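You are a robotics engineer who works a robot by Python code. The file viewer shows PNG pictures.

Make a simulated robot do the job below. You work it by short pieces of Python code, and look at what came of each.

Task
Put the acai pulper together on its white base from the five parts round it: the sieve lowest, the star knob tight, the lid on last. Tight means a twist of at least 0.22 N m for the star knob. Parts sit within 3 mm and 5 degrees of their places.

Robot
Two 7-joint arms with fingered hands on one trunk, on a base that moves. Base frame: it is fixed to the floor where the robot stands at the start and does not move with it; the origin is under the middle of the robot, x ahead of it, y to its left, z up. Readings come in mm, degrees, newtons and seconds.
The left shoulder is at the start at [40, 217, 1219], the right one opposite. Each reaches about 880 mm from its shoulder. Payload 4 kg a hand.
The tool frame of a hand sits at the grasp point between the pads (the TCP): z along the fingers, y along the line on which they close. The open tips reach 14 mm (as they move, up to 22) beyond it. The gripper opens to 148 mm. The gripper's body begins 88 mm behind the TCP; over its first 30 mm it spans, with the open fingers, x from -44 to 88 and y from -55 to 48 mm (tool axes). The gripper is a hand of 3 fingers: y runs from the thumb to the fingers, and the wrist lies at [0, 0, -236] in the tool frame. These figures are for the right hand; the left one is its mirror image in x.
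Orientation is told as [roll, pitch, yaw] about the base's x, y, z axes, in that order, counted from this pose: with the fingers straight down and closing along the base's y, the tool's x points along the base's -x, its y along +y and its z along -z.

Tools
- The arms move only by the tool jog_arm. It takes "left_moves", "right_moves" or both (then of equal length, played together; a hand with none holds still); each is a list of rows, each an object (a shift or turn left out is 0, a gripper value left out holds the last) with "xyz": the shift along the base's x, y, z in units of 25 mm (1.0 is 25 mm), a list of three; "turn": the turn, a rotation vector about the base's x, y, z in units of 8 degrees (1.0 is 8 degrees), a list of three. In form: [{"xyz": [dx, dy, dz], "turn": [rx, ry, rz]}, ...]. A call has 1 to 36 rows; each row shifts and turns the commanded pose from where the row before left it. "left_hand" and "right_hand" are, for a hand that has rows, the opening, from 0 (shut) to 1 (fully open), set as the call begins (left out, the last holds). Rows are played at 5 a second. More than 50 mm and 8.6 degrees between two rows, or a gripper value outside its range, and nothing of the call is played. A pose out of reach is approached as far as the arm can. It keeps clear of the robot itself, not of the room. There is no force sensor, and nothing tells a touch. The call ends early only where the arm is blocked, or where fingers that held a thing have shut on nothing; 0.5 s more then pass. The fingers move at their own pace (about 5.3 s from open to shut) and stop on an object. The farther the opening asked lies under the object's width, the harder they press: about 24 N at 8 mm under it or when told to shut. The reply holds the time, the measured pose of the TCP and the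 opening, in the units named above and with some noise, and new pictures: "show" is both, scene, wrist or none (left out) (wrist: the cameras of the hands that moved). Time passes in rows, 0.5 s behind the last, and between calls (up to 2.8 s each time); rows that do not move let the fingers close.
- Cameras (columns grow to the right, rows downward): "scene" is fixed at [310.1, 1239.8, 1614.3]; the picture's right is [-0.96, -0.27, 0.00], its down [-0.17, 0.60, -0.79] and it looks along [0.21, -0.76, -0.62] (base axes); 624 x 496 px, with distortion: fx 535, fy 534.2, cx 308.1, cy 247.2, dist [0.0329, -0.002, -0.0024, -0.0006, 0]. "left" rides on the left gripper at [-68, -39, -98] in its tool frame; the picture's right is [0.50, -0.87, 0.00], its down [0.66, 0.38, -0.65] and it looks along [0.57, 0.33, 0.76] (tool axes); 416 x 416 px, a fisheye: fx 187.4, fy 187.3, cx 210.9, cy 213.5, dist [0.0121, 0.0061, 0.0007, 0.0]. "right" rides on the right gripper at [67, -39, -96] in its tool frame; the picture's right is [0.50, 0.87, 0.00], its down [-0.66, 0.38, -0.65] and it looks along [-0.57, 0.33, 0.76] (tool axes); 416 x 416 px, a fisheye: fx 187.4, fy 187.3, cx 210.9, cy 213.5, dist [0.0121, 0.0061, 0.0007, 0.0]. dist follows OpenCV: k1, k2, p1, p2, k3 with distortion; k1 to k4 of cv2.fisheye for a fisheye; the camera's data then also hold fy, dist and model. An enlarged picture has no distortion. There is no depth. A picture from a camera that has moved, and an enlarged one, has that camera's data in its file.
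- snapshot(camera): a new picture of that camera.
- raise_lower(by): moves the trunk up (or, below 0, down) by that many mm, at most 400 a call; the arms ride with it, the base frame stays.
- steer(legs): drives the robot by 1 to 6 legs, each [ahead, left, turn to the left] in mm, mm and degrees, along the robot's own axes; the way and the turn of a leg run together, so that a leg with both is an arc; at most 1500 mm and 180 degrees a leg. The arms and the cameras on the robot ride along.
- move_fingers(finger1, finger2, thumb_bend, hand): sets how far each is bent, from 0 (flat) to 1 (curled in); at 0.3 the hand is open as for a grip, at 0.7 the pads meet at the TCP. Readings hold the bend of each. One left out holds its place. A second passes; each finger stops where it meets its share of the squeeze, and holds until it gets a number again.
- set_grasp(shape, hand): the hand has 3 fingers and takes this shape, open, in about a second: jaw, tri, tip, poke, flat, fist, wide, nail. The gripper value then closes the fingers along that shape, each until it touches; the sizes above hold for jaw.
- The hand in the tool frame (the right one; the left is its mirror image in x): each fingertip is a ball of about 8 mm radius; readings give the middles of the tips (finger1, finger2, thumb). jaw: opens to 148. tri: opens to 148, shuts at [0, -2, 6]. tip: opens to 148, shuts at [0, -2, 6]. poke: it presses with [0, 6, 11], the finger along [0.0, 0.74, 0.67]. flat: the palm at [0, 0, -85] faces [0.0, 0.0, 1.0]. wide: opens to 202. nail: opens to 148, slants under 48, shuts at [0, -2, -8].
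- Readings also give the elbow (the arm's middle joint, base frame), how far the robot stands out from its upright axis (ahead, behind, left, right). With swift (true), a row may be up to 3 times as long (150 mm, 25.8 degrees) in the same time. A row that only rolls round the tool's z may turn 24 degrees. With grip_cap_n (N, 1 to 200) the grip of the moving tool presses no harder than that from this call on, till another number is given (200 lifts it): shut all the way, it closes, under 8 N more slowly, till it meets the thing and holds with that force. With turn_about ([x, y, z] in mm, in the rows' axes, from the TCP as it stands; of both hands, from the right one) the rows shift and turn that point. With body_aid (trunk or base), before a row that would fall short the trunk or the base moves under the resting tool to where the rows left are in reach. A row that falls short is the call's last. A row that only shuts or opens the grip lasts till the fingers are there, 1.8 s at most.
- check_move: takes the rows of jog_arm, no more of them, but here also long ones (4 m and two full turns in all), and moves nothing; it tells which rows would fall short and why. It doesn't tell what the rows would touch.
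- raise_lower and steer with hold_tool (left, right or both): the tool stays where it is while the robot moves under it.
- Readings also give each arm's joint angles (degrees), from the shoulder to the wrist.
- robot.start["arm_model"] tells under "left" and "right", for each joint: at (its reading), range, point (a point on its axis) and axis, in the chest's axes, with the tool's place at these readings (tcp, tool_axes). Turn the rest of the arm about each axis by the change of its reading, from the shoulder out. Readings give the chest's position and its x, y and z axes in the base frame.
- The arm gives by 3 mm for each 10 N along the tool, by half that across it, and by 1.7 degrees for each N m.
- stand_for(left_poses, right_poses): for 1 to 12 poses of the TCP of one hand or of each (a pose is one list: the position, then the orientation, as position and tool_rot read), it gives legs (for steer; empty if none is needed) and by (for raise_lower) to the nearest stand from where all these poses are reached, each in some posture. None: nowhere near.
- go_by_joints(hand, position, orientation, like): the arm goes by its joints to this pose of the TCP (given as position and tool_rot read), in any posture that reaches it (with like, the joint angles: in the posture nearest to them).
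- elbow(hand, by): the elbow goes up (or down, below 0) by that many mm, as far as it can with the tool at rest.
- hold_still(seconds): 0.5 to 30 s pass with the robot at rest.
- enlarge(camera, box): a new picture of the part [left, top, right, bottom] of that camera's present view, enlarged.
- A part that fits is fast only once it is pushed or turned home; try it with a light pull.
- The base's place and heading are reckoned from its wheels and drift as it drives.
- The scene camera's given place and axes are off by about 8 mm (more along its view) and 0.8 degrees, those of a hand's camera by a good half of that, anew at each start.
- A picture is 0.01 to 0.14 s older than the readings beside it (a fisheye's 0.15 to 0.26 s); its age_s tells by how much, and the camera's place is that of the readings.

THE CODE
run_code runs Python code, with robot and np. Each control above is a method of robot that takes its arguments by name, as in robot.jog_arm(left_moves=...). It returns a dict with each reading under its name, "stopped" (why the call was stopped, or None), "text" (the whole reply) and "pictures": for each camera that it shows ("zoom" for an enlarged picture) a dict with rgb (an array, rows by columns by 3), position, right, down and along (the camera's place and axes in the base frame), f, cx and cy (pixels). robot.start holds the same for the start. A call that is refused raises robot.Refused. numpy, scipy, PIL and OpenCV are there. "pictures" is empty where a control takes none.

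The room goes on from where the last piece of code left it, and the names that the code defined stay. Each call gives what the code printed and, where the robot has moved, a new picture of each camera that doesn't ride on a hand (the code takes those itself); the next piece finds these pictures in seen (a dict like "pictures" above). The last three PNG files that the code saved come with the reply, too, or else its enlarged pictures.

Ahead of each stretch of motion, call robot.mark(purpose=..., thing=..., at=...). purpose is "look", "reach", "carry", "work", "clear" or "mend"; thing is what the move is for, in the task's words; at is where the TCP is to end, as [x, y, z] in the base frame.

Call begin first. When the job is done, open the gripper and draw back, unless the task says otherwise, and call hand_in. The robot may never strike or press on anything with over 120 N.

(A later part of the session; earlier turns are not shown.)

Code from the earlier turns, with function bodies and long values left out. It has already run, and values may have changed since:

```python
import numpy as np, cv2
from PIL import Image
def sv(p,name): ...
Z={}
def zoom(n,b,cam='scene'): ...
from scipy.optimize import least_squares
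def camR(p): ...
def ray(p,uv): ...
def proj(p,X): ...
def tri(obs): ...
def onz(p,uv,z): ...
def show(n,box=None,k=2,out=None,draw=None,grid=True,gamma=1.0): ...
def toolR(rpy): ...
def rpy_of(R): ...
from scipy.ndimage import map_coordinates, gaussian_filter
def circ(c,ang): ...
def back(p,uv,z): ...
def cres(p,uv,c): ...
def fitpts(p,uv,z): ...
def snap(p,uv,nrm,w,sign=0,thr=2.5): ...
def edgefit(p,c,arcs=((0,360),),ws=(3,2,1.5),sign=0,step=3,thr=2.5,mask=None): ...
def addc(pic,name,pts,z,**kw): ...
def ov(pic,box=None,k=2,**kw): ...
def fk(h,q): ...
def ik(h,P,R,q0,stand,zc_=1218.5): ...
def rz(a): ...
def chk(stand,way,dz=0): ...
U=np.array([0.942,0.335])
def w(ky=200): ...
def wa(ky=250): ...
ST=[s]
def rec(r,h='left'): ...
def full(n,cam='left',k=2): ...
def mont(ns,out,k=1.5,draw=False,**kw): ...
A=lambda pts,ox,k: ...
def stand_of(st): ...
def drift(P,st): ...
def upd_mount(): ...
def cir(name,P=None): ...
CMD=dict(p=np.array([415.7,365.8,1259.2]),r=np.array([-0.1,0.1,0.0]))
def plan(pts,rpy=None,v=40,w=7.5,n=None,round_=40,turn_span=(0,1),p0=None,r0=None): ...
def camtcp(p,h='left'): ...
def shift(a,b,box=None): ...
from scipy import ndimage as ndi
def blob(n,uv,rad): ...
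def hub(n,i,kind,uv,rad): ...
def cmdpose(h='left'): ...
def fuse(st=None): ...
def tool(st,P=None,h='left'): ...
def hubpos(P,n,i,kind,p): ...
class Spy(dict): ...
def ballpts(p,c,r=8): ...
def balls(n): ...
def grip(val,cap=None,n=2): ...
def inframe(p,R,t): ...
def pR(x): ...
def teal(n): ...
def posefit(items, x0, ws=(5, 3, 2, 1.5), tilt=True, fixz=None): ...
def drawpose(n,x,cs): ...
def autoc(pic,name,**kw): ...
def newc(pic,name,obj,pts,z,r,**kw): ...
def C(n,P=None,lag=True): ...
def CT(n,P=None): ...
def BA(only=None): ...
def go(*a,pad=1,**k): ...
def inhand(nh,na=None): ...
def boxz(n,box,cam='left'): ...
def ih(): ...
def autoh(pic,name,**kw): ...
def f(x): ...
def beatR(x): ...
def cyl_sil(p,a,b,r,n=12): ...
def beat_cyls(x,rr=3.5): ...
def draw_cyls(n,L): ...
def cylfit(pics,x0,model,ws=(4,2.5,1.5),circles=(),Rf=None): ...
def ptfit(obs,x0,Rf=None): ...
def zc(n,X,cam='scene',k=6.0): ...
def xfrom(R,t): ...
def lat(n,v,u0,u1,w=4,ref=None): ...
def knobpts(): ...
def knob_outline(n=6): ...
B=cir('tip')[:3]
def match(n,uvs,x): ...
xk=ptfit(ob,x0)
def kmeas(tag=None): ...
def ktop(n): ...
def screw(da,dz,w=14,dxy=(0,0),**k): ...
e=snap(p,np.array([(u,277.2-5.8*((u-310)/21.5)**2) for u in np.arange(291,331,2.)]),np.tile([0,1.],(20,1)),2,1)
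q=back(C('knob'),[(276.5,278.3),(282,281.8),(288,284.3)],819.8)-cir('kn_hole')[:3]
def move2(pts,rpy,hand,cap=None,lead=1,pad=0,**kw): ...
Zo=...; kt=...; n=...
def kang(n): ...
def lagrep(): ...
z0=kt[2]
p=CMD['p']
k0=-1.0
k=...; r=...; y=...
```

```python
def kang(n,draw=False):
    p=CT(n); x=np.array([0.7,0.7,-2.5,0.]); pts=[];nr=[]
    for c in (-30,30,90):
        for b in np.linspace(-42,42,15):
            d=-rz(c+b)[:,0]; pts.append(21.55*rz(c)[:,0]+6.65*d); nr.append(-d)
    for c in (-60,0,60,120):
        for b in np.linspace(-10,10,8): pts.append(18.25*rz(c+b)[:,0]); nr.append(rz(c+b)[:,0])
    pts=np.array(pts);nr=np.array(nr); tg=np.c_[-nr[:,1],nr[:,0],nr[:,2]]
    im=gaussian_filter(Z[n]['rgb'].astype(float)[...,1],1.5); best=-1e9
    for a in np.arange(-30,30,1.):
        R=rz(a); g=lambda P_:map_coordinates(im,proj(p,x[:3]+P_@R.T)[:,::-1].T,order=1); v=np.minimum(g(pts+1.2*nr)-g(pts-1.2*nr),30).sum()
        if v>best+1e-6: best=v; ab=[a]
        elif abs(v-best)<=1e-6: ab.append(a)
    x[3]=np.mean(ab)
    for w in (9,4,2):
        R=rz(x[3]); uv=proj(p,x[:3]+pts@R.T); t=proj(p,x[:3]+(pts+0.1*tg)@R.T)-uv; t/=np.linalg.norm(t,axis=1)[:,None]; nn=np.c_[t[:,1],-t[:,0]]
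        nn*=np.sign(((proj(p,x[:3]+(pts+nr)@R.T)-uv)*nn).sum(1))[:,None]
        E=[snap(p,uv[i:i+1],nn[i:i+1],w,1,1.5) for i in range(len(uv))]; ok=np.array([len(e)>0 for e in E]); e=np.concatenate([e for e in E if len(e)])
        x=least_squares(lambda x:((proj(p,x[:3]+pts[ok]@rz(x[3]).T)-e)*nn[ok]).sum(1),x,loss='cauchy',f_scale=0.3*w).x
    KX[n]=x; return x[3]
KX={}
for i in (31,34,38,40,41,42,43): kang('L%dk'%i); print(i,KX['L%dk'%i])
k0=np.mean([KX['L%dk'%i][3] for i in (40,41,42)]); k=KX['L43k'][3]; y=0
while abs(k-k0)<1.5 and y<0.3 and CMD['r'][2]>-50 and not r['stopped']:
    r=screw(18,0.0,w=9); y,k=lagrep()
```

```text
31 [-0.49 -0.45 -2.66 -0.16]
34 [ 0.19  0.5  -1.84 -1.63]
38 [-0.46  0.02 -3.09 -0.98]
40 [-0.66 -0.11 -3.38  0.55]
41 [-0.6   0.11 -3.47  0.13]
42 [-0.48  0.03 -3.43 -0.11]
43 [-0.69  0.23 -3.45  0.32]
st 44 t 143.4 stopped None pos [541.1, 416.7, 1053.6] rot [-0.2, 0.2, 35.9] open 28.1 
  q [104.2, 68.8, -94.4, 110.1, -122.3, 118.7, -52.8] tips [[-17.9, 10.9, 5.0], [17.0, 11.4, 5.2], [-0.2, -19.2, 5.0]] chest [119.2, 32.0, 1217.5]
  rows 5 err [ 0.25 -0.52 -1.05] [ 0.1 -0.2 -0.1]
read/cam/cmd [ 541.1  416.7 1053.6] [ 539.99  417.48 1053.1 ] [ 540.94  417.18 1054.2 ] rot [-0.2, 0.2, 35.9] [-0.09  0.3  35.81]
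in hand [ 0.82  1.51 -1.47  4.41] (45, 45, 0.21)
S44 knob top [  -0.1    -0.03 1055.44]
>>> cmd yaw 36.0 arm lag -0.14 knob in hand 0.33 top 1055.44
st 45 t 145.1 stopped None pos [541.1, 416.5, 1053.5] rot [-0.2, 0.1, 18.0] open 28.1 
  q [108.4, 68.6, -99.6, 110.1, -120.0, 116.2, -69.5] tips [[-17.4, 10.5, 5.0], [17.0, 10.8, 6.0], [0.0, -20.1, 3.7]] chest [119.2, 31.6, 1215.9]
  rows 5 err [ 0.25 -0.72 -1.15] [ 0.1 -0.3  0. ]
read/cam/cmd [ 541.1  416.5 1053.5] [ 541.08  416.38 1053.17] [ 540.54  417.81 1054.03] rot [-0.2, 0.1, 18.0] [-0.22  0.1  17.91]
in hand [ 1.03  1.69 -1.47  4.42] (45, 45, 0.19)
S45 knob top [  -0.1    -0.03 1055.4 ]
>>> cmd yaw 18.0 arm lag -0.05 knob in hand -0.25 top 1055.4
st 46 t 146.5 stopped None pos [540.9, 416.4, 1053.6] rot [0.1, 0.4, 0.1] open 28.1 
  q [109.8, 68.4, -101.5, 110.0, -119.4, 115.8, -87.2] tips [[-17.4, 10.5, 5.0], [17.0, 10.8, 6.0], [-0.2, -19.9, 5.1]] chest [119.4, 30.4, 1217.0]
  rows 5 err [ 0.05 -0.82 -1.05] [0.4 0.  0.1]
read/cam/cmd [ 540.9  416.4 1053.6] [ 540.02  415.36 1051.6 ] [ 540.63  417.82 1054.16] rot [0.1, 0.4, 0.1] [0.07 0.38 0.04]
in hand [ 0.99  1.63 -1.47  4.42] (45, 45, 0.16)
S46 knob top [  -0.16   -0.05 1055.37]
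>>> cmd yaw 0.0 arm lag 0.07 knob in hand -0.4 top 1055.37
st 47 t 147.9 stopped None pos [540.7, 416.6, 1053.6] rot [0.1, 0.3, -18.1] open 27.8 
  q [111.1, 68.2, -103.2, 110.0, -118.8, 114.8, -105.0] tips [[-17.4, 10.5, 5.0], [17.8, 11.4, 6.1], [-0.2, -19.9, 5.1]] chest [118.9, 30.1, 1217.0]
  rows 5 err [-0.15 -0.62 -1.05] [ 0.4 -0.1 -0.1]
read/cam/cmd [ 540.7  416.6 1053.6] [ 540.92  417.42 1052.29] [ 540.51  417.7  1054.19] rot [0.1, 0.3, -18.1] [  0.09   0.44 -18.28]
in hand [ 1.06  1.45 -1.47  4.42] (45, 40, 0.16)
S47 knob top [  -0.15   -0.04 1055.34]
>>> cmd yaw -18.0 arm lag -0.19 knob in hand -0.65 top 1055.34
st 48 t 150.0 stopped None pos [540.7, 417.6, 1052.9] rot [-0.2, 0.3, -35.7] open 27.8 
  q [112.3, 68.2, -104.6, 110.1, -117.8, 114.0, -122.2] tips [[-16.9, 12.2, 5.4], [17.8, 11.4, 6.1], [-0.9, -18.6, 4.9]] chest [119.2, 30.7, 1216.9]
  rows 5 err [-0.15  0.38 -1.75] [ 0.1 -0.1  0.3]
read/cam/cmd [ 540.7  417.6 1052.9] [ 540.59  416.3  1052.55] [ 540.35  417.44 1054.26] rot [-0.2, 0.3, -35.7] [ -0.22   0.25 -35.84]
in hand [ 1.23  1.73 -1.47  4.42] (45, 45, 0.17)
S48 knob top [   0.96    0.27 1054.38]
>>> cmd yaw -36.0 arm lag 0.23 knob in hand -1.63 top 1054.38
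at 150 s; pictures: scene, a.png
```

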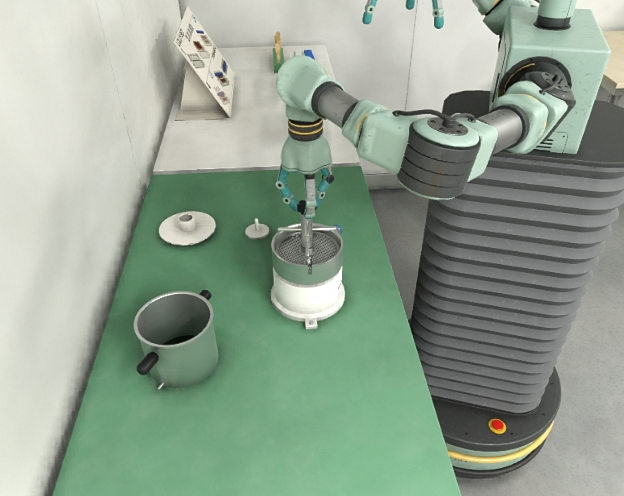

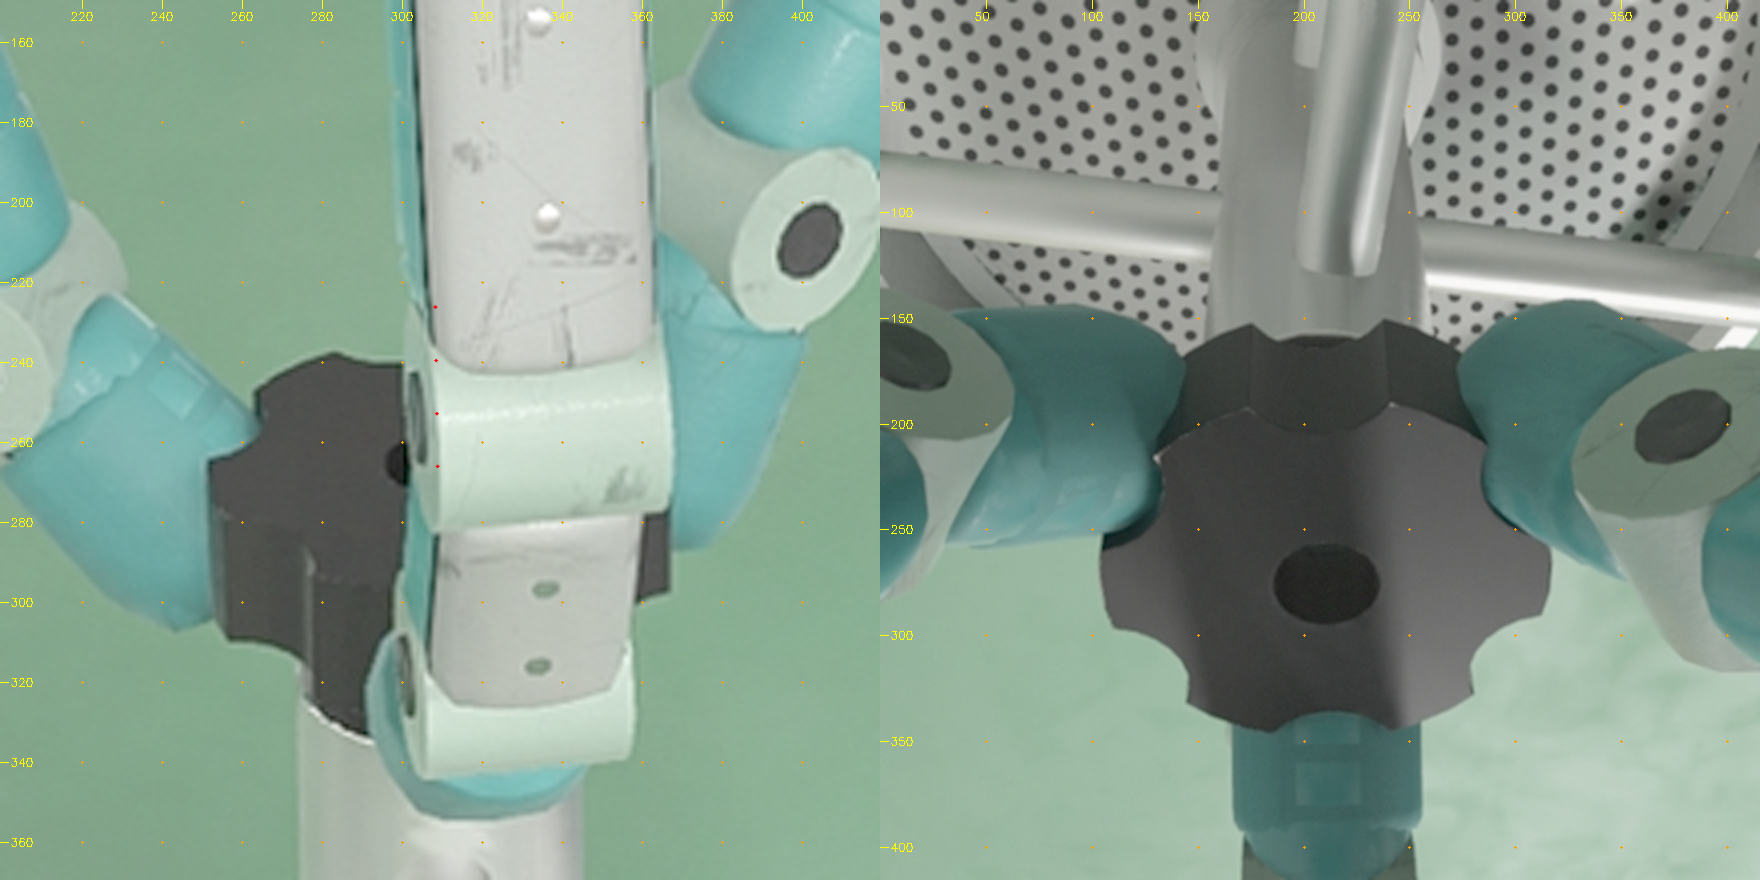

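```python
r=screw(12,0.0,w=5); y,k=lagrep(); print(KX['L%dk'%(len(ST)-1)])
```

```text
st 49 t 151.2 stopped None pos [540.6, 417.7, 1052.9] rot [-0.2, 0.3, -47.5] open 28.3 
  q [113.1, 68.1, -105.7, 110.1, -117.5, 113.4, -133.7] tips [[-16.9, 12.2, 5.4], [17.8, 11.4, 6.1], [-0.9, -18.6, 4.9]] chest [118.9, 30.8, 1216.9]
  rows 5 err [-0.25  0.48 -1.75] [ 0.1 -0.1  0.5]
read/cam/cmd [ 540.6  417.7 1052.9] [ 540.54  416.32 1052.62] [ 540.35  417.57 1054.26] rot [-0.2, 0.3, -47.5] [ -0.14   0.26 -47.64]
in hand [ 1.11  1.61 -1.47  4.41] (45, 45, 0.12)
S49 knob top [  -0.16   -0.05 1052.96]
>>> cmd yaw -48.0 arm lag 0.43 knob in hand -1.7 top 1052.96
[-0.34  0.86 -3.19 -1.7 ]
at 151 s; pictures: scene, a.png
```

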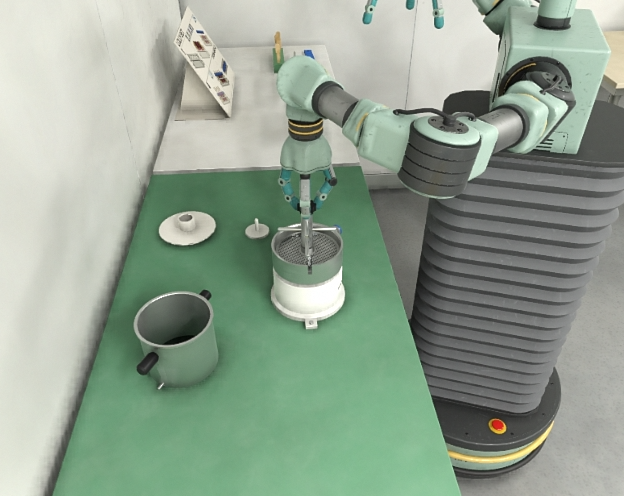

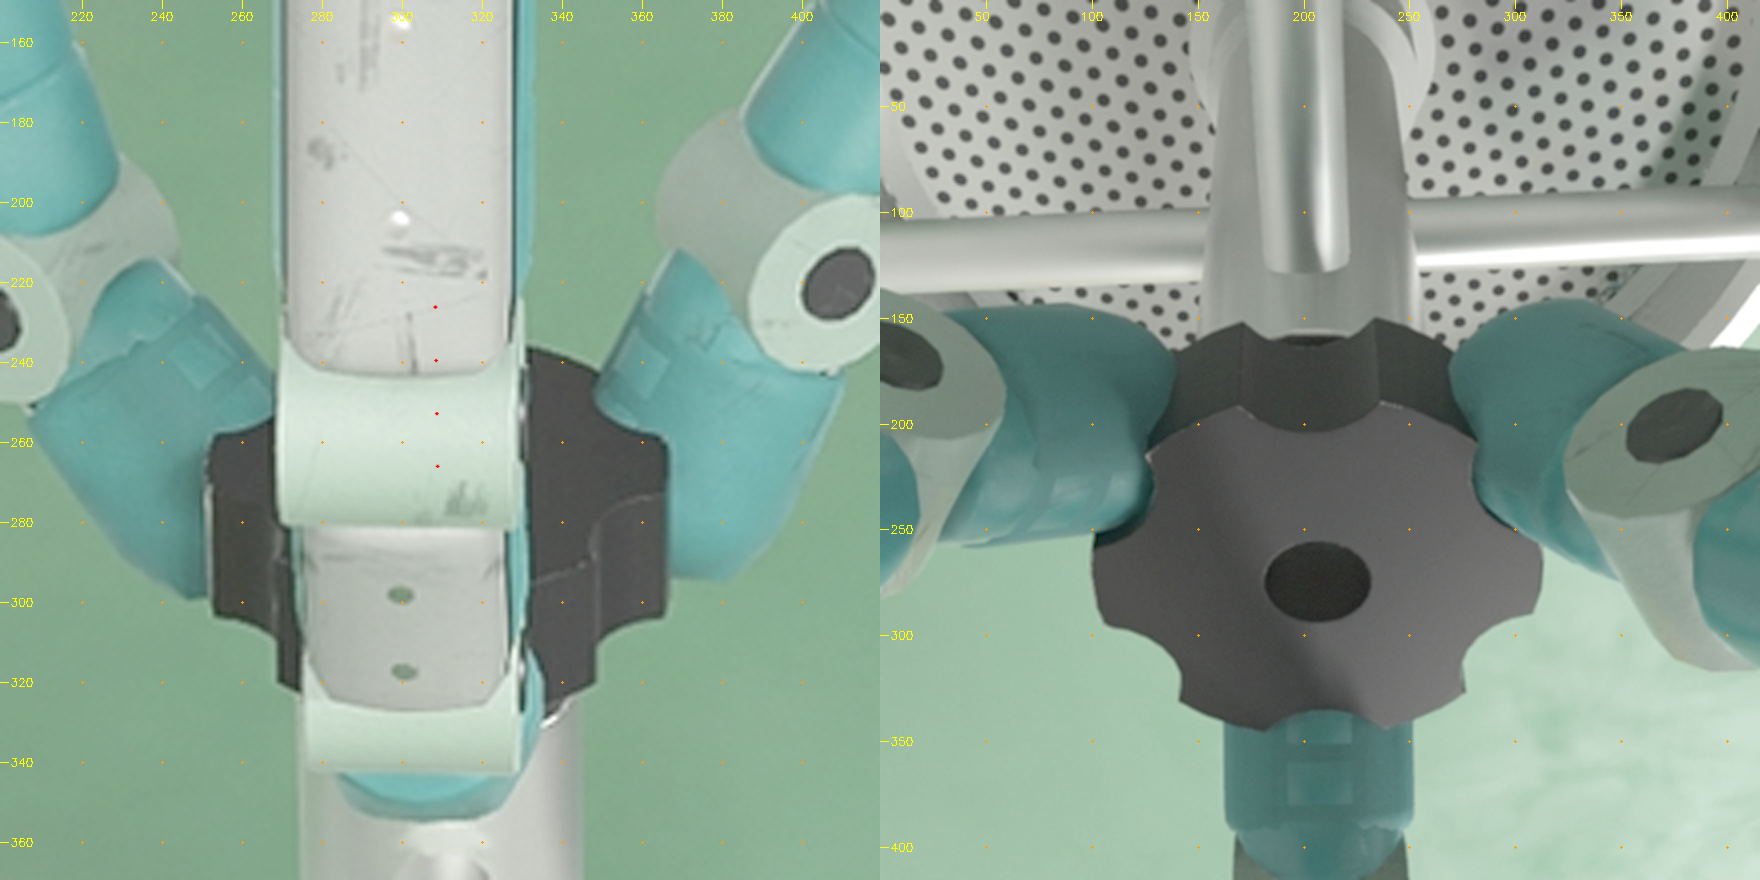

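```python
r=screw(16,0.0,w=6); y,k=lagrep(); print(KX['L%dk'%(len(ST)-1)])
boxz('T1',[60,20,360,320]); full('T1f')
```

```text
st 50 t 152.4 stopped None pos [540.7, 417.4, 1053.0] rot [-0.3, 0.4, -63.2] open 28.3 
  q [114.1, 67.9, -107.1, 110.1, -116.9, 112.8, -149.1] tips [[-16.1, 11.6, 5.0], [19.3, 10.0, 6.1], [-0.9, -18.6, 4.9]] chest [119.0, 30.5, 1216.9]
  rows 5 err [-0.15  0.18 -1.65] [0.  0.  0.8]
read/cam/cmd [ 540.7  417.4 1053. ] [ 540.46  416.43 1054.04] [ 540.7   417.72 1054.12] rot [-0.3, 0.4, -63.2] [ -0.27   0.43 -63.28]
in hand [ 1.5   1.43 -1.47  4.39] (45, 45, 0.14)
S50 knob top [  -0.06   -0.02 1055.17]
>>> cmd yaw -64.0 arm lag 0.76 knob in hand -4.04 top 1055.17
[ 0.12  0.81 -3.06 -4.04]
at 152 s; pictures: scene, a.png, T1f.png
```

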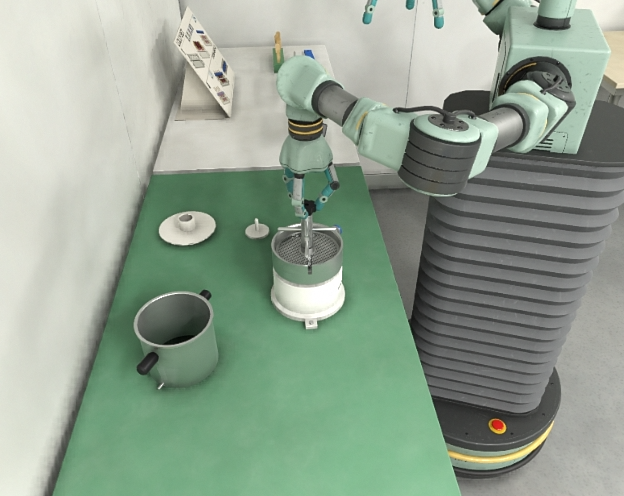

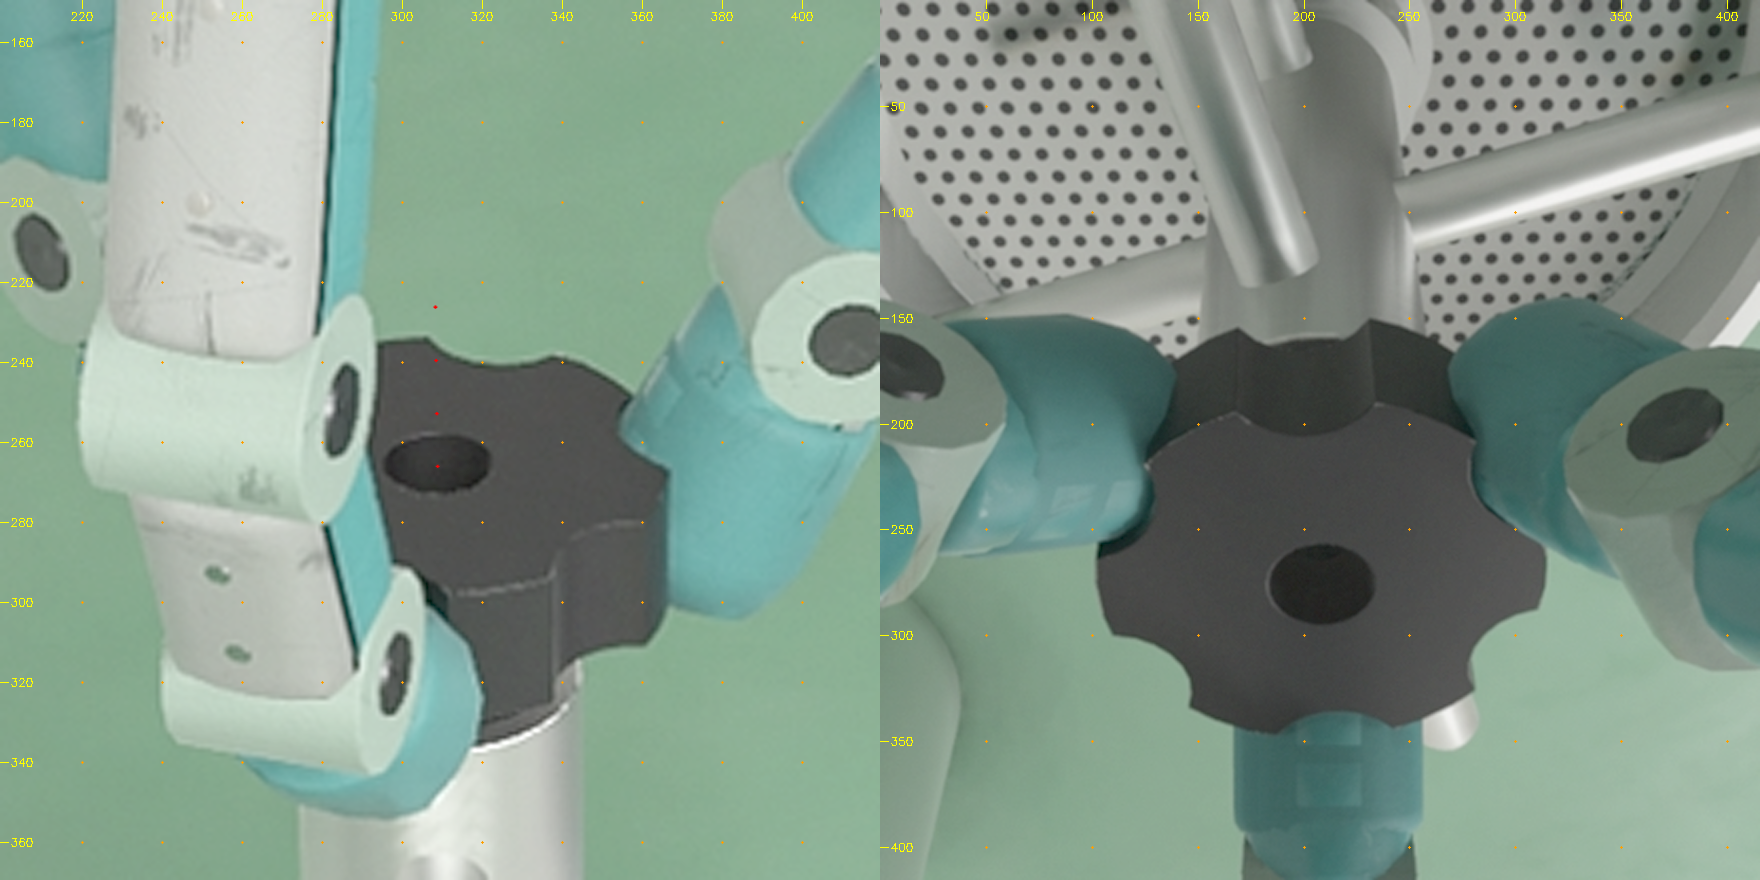

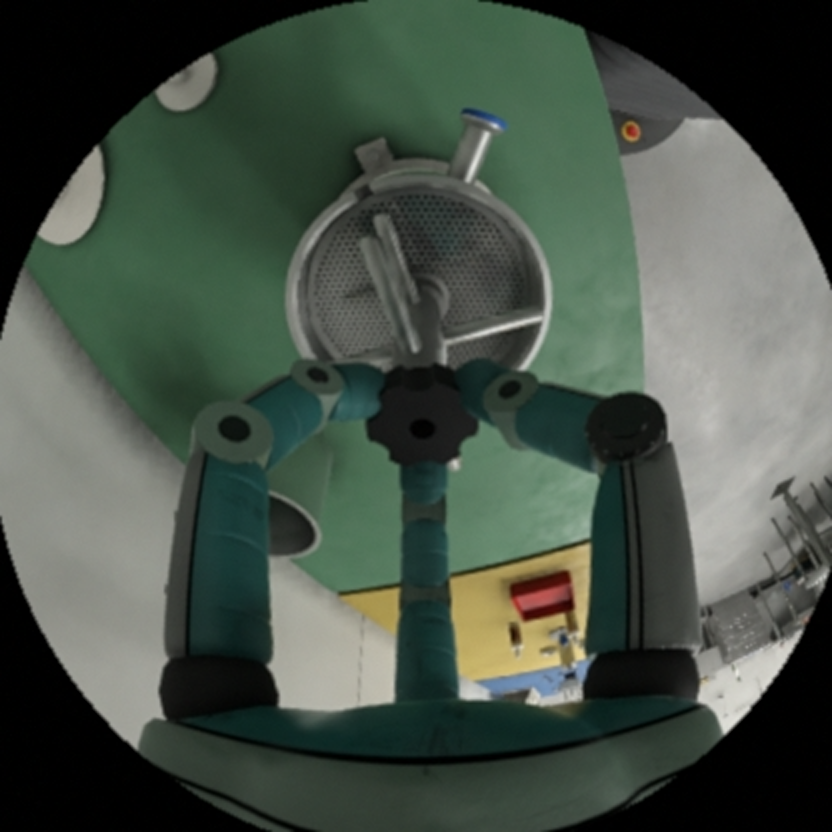

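```python
zc('S50b',B-[0,0,45])
robot.mark(purpose='clear',thing='star knob',at=[B[0],B[1],1100])
grip(0.33,n=2); y,k=lagrep()
boxz('T2',[60,20,360,320]); zc('S51b',B-[0,0,45]); zc('L51b',B-[0,0,55],'left',2.3); zc('R51b',B-[0,0,45],'right',7)
for n in ('S25b','S50b','S51b'):
    p=C(n); x=np.r_[B[:2],1035.6,0,0,19.4]; res=[]
    best=[]
    g=gaussian_filter(p['rgb'].astype(float),(0.7,0.7,0)); G=np.sqrt(sum(ndi.sobel(g[...,c],a)**2 for c in range(3) for a in (0,1)))
    for a in np.arange(8,30,0.1):
        x[5]=a; L=beat_cyls(x); L=[L[1],L[3],L[4],L[5]]; uv=draw_cyls(n,L)[0]; best.append(np.sqrt(map_coordinates(G,uv[:,::-1].T,order=1)).sum())
    print(n,np.arange(8,30,0.1)[np.argmax(best)])
xb=cylfit(['L51b','S51b'],np.r_[B[:2],1035.6,0,0,np.arange(8,30,0.1)[np.argmax(best)]],beat_cyls,ws=(4,2.5,1.5))
show('S51b',None,2,draw=draw_cyls('S51b',beat_cyls(xb))); show('L51b',None,2,draw=draw_cyls('L51b',beat_cyls(xb)))
```

```text
st 51 t 154.4 stopped None pos [541.8, 416.8, 1055.3] rot [-0.3, 0.2, -64.0] open 50.1 
  q [114.5, 67.8, -107.1, 109.9, -116.8, 113.0, -150.3] tips [[-27.5, 16.9, 5.2], [27.5, 16.0, 6.5], [-0.5, -33.3, 6.2]] chest [120.2, 30.9, 1217.5]
read/cam/cmd [ 541.8  416.8 1055.3] [ 540.13  416.72 1054.94] [ 540.79  417.83 1054.42] rot [-0.3, 0.2, -64.0] [ -0.24   0.25 -64.14]
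in hand [-0.16 -0.01 -1.47  4.28] (45, 45, 0.15)
S51 knob top [  -0.12   -0.03 1055.31]
>>> cmd yaw -64.0 arm lag -0.07 knob in hand -5.75 top 1055.31
S25b 18.499999999999964
S50b 14.299999999999978
S51b 14.699999999999976
pose [ 540.26  420.57 1034.97   -4.98   -1.25   14.81] 192 0.32
at 154 s; pictures: scene, a.png, S51b.png, L51b.png
```

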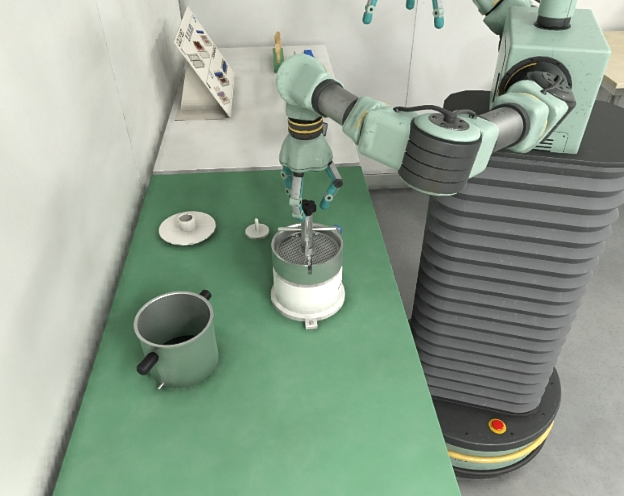

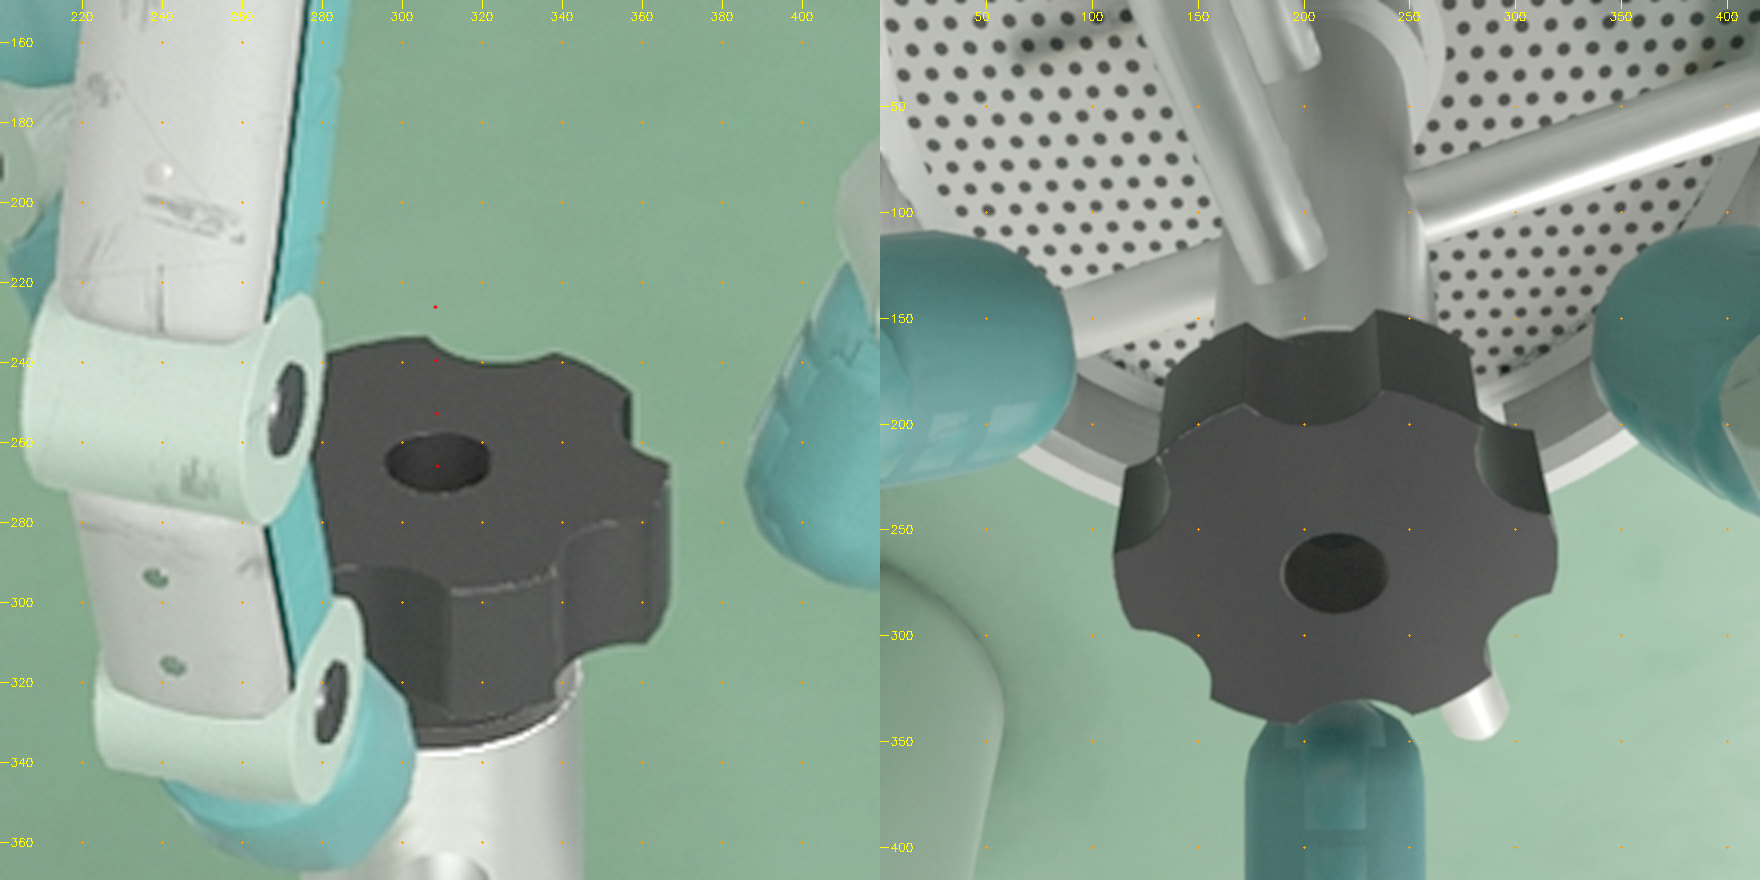

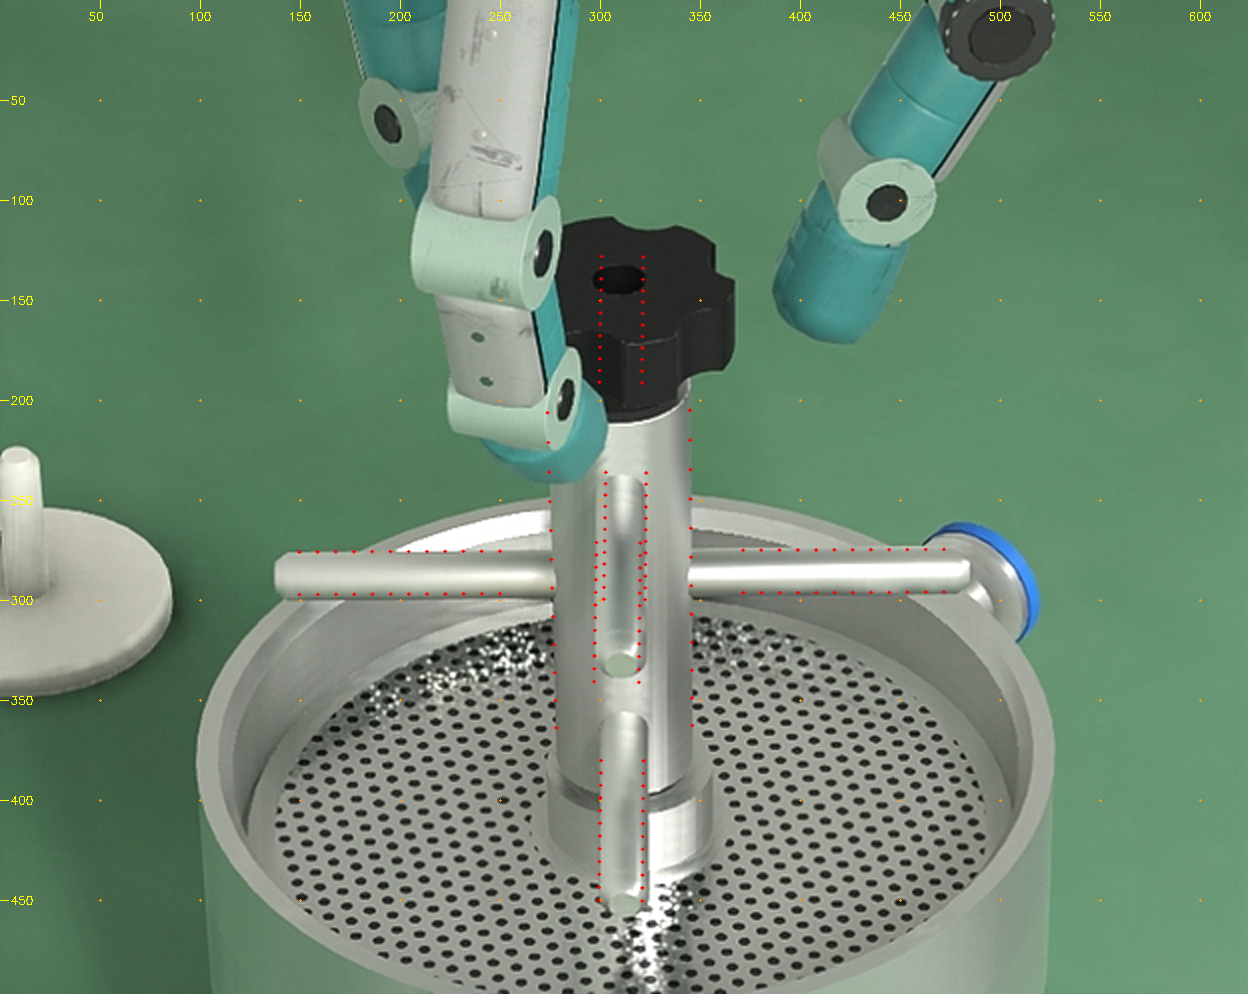

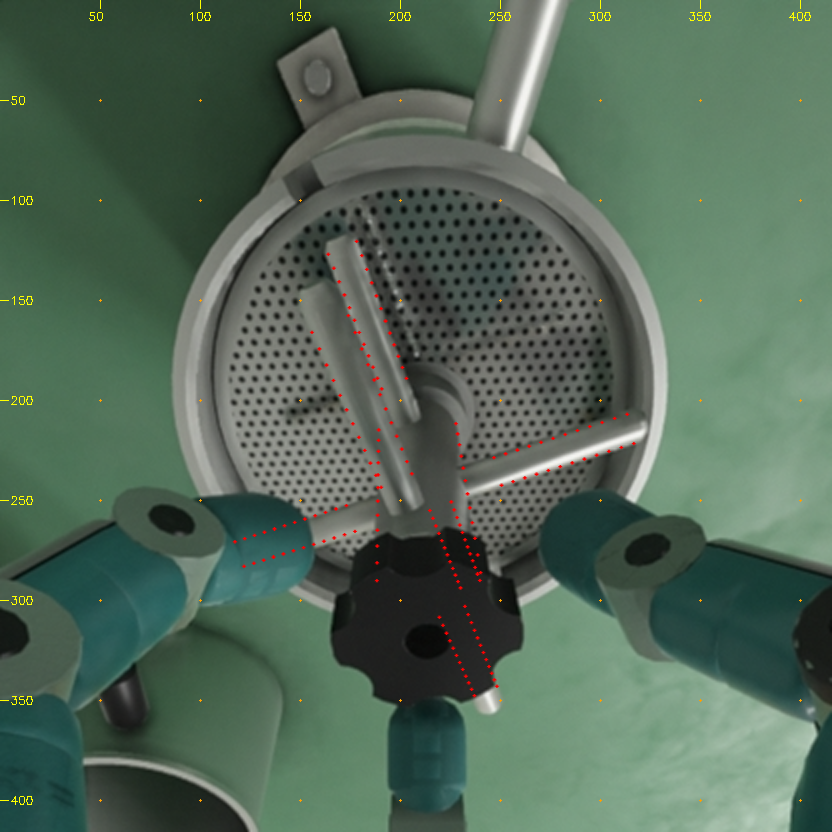

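```python
zc('L51r',B+np.r_[rz(-73)[:2,0]*38,-27],'left',3.8); zc('L51m',B+np.r_[rz(195)[:2,0]*20,-50],'left',4)
Image.fromarray(np.hstack([show('S25b',[265,150,360,485],3.5,out='a'),show('S51b',[265,162,360,497],3.5,out='a')])).save('a.png')
mont(['L51r','L51m'],'b',2.2); show('R51b')
for n,dv in(('S25b',0),('S51b',36)):
    g=Z[n]['rgb'].astype(float)
    for v in (196,215,283,310): 
        try: lat(n,v+dv,275.5,345,3)
        except Exception: pass
```

```text
S25b 196 [273.5 344.4] lateral 0.4 along az 16 width 23.03
S25b 215 [274.44 344.54] lateral 0.31 along az 16 width 22.87
S25b 283 [275.52 346.43] lateral 0.13 along az 16 width 23.52
S25b 310 [275.53 347.61] lateral 0.06 along az 16 width 24.06
S51b 232 [345.43] lateral -11.44 along az 16 width 0.0
S51b 251 [274.62 345.45] lateral 0.13 along az 16 width 23.09
S51b 319 [275.57 347.55] lateral -0.06 along az 16 width 23.85
S51b 346 [275.6] lateral 12.05 along az 16 width 0.0
at 154 s; pictures: a.png, b.png, R51b.png
```

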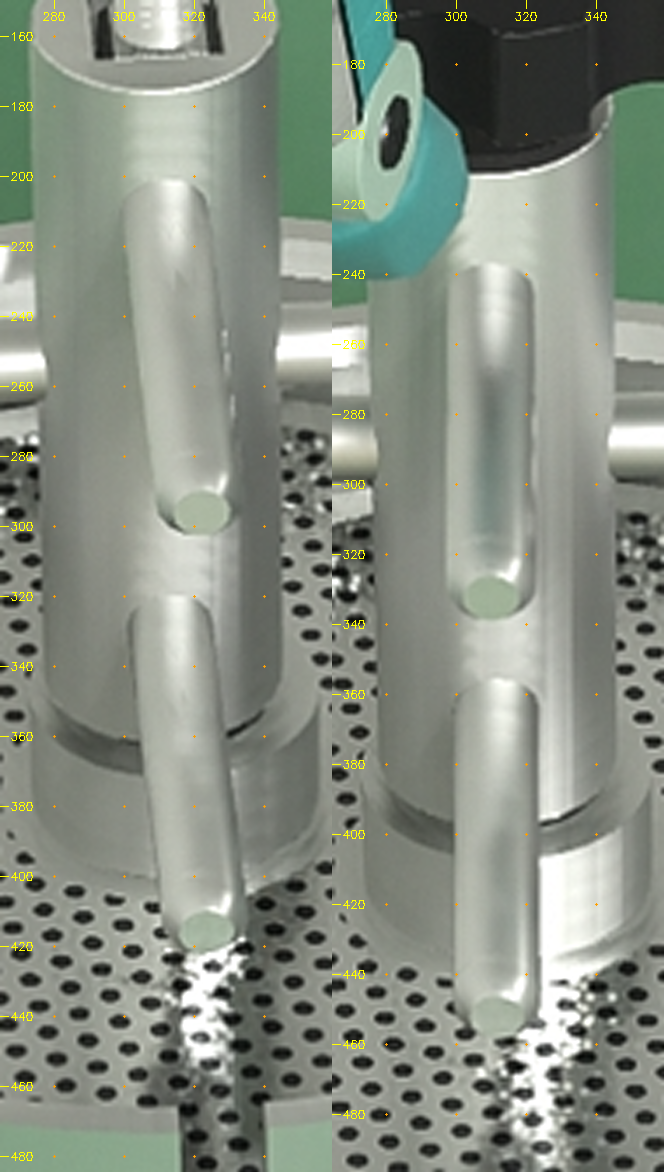

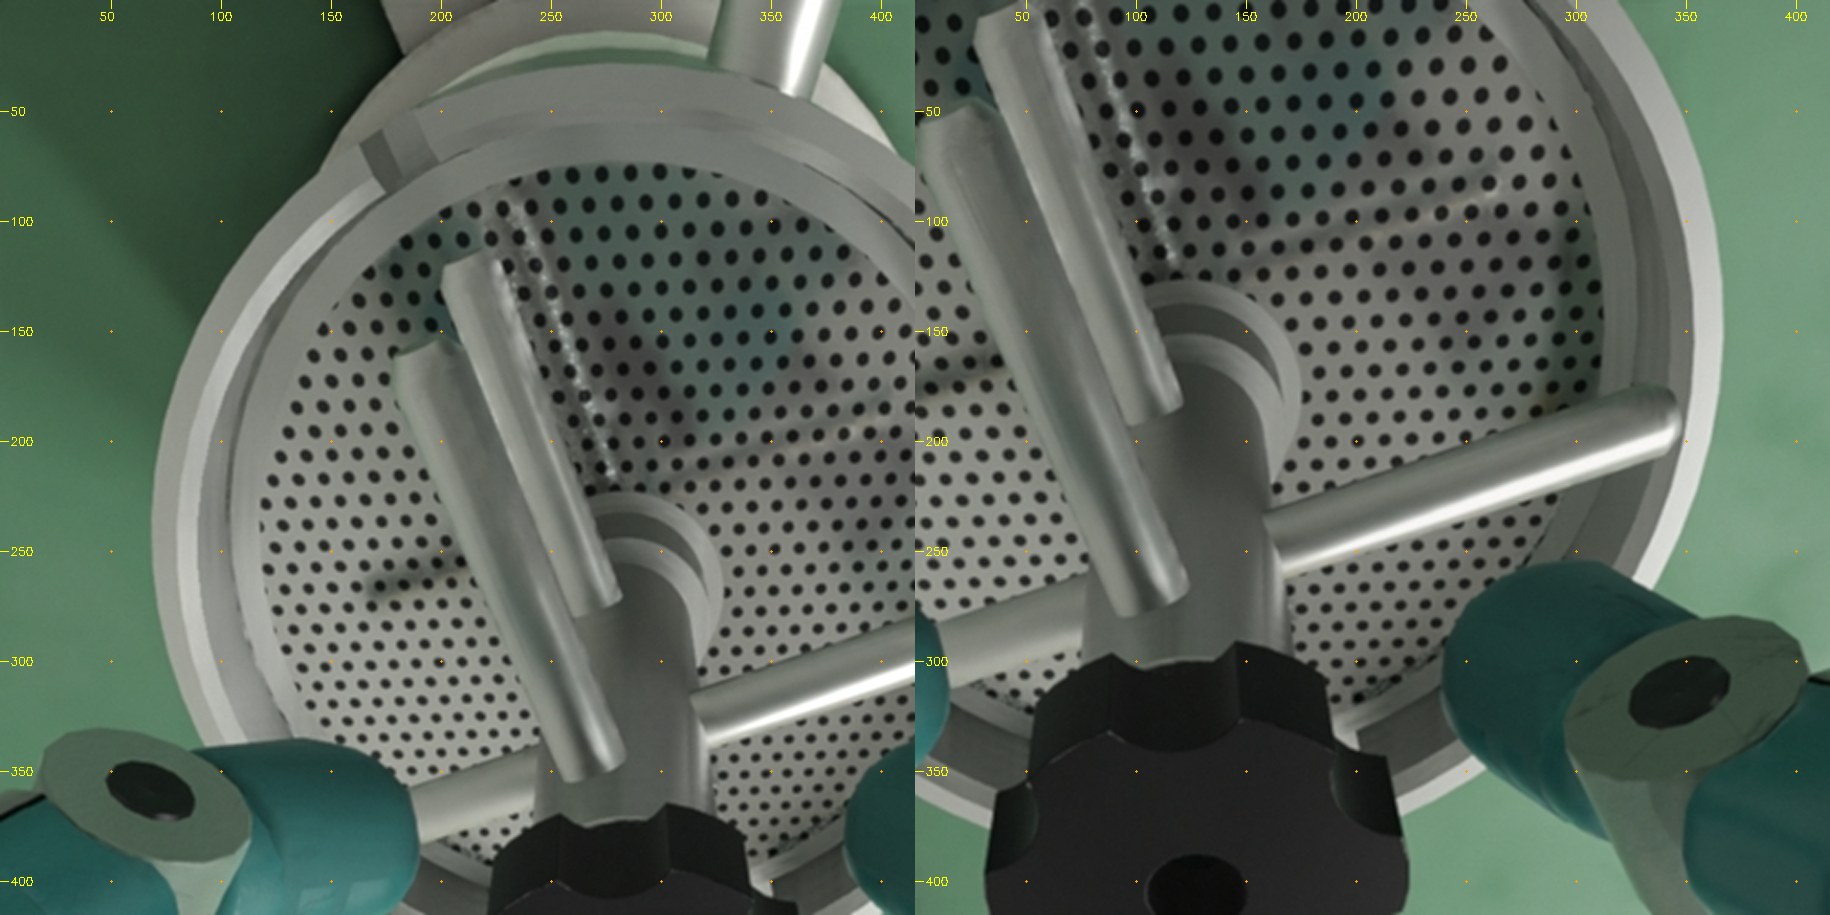

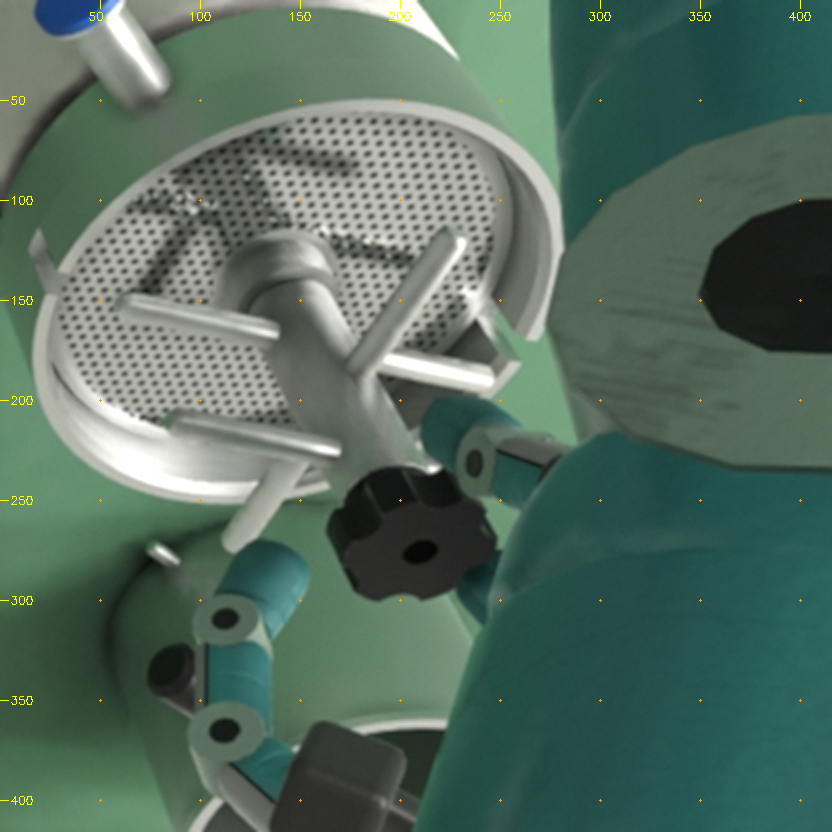

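```python
def azof(n,uv,R_,ref,off=0):
    p=C(n); o_,d=ray(p,uv); D=ref[:2]-o_[:2]; a0=np.arctan2(D[1],D[0]); l=(np.arctan2(d[1],d[0])-a0)*(np.linalg.norm(D)-R_)-off
    return np.degrees(a0)+180-np.degrees(np.arcsin(l/R_))
print('before',azof('S25b',(322.9,296),57,B,0.33),azof('S25b',(324.2,415),57,B,0.08),'now',azof('S51b',(310.2,332.5),57,B,0.13),azof('S51b',(311.9,452),57,B,-0.05))
q=snap(C('S16b'),np.array([[316.5,474],[341,474.]]),np.array([[1,0.]]*2),2.5); print('notch',azof('S16b',q.mean(0),71.5,B,-0.1))
Dc=cir('dr_o'); print(Dc)
for nm,n,uv,R_ in [('pin+','sdrum',(235,464),None)]:
    for z in (824,826,828,830): d=back(C(n),uv,z)[0]-Dc[:3]; print(z,np.hypot(*d[:2]),np.degrees(np.arctan2(d[1],d[0])))
X,e=tri([(C('L1drum'),((1730-1248)/1.5+2.5,419/1.5-0.5)),(C('R1base'),(153/1.5,480/1.5)),(C('R51b'),(76,274))]); d=X-Dc[:3]; print('pin-',X,e,np.hypot(*d[:2]),np.degrees(np.arctan2(d[1],d[0])))
X,e=tri([(C('R1base'),(165/1.5,572/1.5)),(C('sdrum'),(445,47))]); d=X-Dc[:3]; print('handle-',X,e,np.hypot(*d[:2]),np.degrees(np.arctan2(d[1],d[0])))
d=back(C('sdrum'),(157,390),X[2])[0]-Dc[:3]; print('handle+',np.hypot(*d[:2]),np.degrees(np.arctan2(d[1],d[0])))
print(fitpts(C('sdrum'),[(250,270),(300,241),(350,230),(398,231)],819.7), edgefit(C('sdrum'),[Dc[0],Dc[1],819.7,64.5],arcs=((80,200),),ws=(3,2))[::2])
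print(edgefit(C('L1drum'),[Dc[0],Dc[1],Dc[2],62.5],arcs=((130,300),),ws=(3,2),sign=1)[::2])
lat('sdrum',260,154.5,488,3,ref=Dc)
print('edge u',[U@back(C('knob'),uv,819.7)[0][:2] for uv in [(360,0),(510,496)]])
def chk2(stand,way):
    cur=ST[-1]['robot x, y, heading']; Rr=rz(cur[2]-stand[2]); P0=CMD['p']; y0=CMD['r'][2]; rows=[]
    for n,P1,y1 in way:
        P1=Rr@(np.array(P1)-[stand[0],stand[1],0])+[cur[0],cur[1],0]; y1=y1+cur[2]-stand[2]
        rows.append(dict(xyz=((P1-P0)/25).tolist(),turn=[0,0,(y1-y0)/8])); P0=P1;y0=y1
    return robot.check_move(left_moves=rows)['text'].split('\n')[0][:220]
wb=[('over',(570,470,1100),-30),('drum',(722,652,1000),2),('drum',(722,652,920),2),('up',(690,610,1150),10),('over',(541,418,1180),49),('seat',(541,418,1045),49),('over',(541,418,1110),49),('lid',(894,268,940),20),('lid',(894,268,848),20),('lid',(800,310,1080),20),('over',(541,418,1120),20)]
for st_ in [(180,30,-20),(175,45,-20),(178,36,-23),(170,35,-23),(170,40,-26),(165,35,-26)]: print(st_,U@st_[:2],chk2(st_,wb))
```

```text
before 109.71095605427163 109.45494372466862 now 105.5445821491414 105.3680707961742
notch 109.23076410380851
[722.38 651.7  934.58  68.84]
824 76.68698600238538 80.73341972848239
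826 77.78304450528289 81.66227114943838
828 78.89897437161419 82.56507937949796
830 80.03394439408495 83.44249473248138
pin- [712.93 578.98 823.22] [0.9  0.91 0.12] 73.33569237526712 -97.40020208848144
handle- [707.94 550.65 904.18] [0.09 0.09] 102.08510082379631 -98.12888702842864
handle+ 104.42224319206171 81.9718315577269
[724.36 649.12 819.7   60.45] (array([722.74, 651.15, 819.7 ,  65.27]), (40, 38, 0.13))
(array([722.1 , 651.52, 934.58,  63.36]), (57, 57, 0.2))
sdrum 260 [155.54 486.55] lateral 0.06 along az 35 width 130.85
edge u [np.float64(449.96836627546327), np.float64(450.5435554031333)]
(180, 30, -20) 179.61 left hand would fall short: row 4, 5, 6, 7, 8 (row 4: joint 1, 5 at its end (1 is at the shoulder); short by 12.0 mm and 0.0 degrees; another posture of the arm reaches the last pose; with body_aid the robot looks for a 
(175, 45, -20) 179.92499999999998 left hand would fall short: row 5, 6, 7, 8 (row 5: joint 1, 5 at its end (1 is at the shoulder); short by 244.0 mm and 39.0 degrees; another posture of the arm reaches the last pose; with body_aid the robot looks for a p
(178, 36, -23) 179.736 every row is in reach
(170, 35, -23) 171.86499999999998 every row is in reach
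(170, 40, -26) 173.54 every row is in reach
(165, 35, -26) 167.15499999999997 every row is in reach
at 154 s; pictures: scene
```

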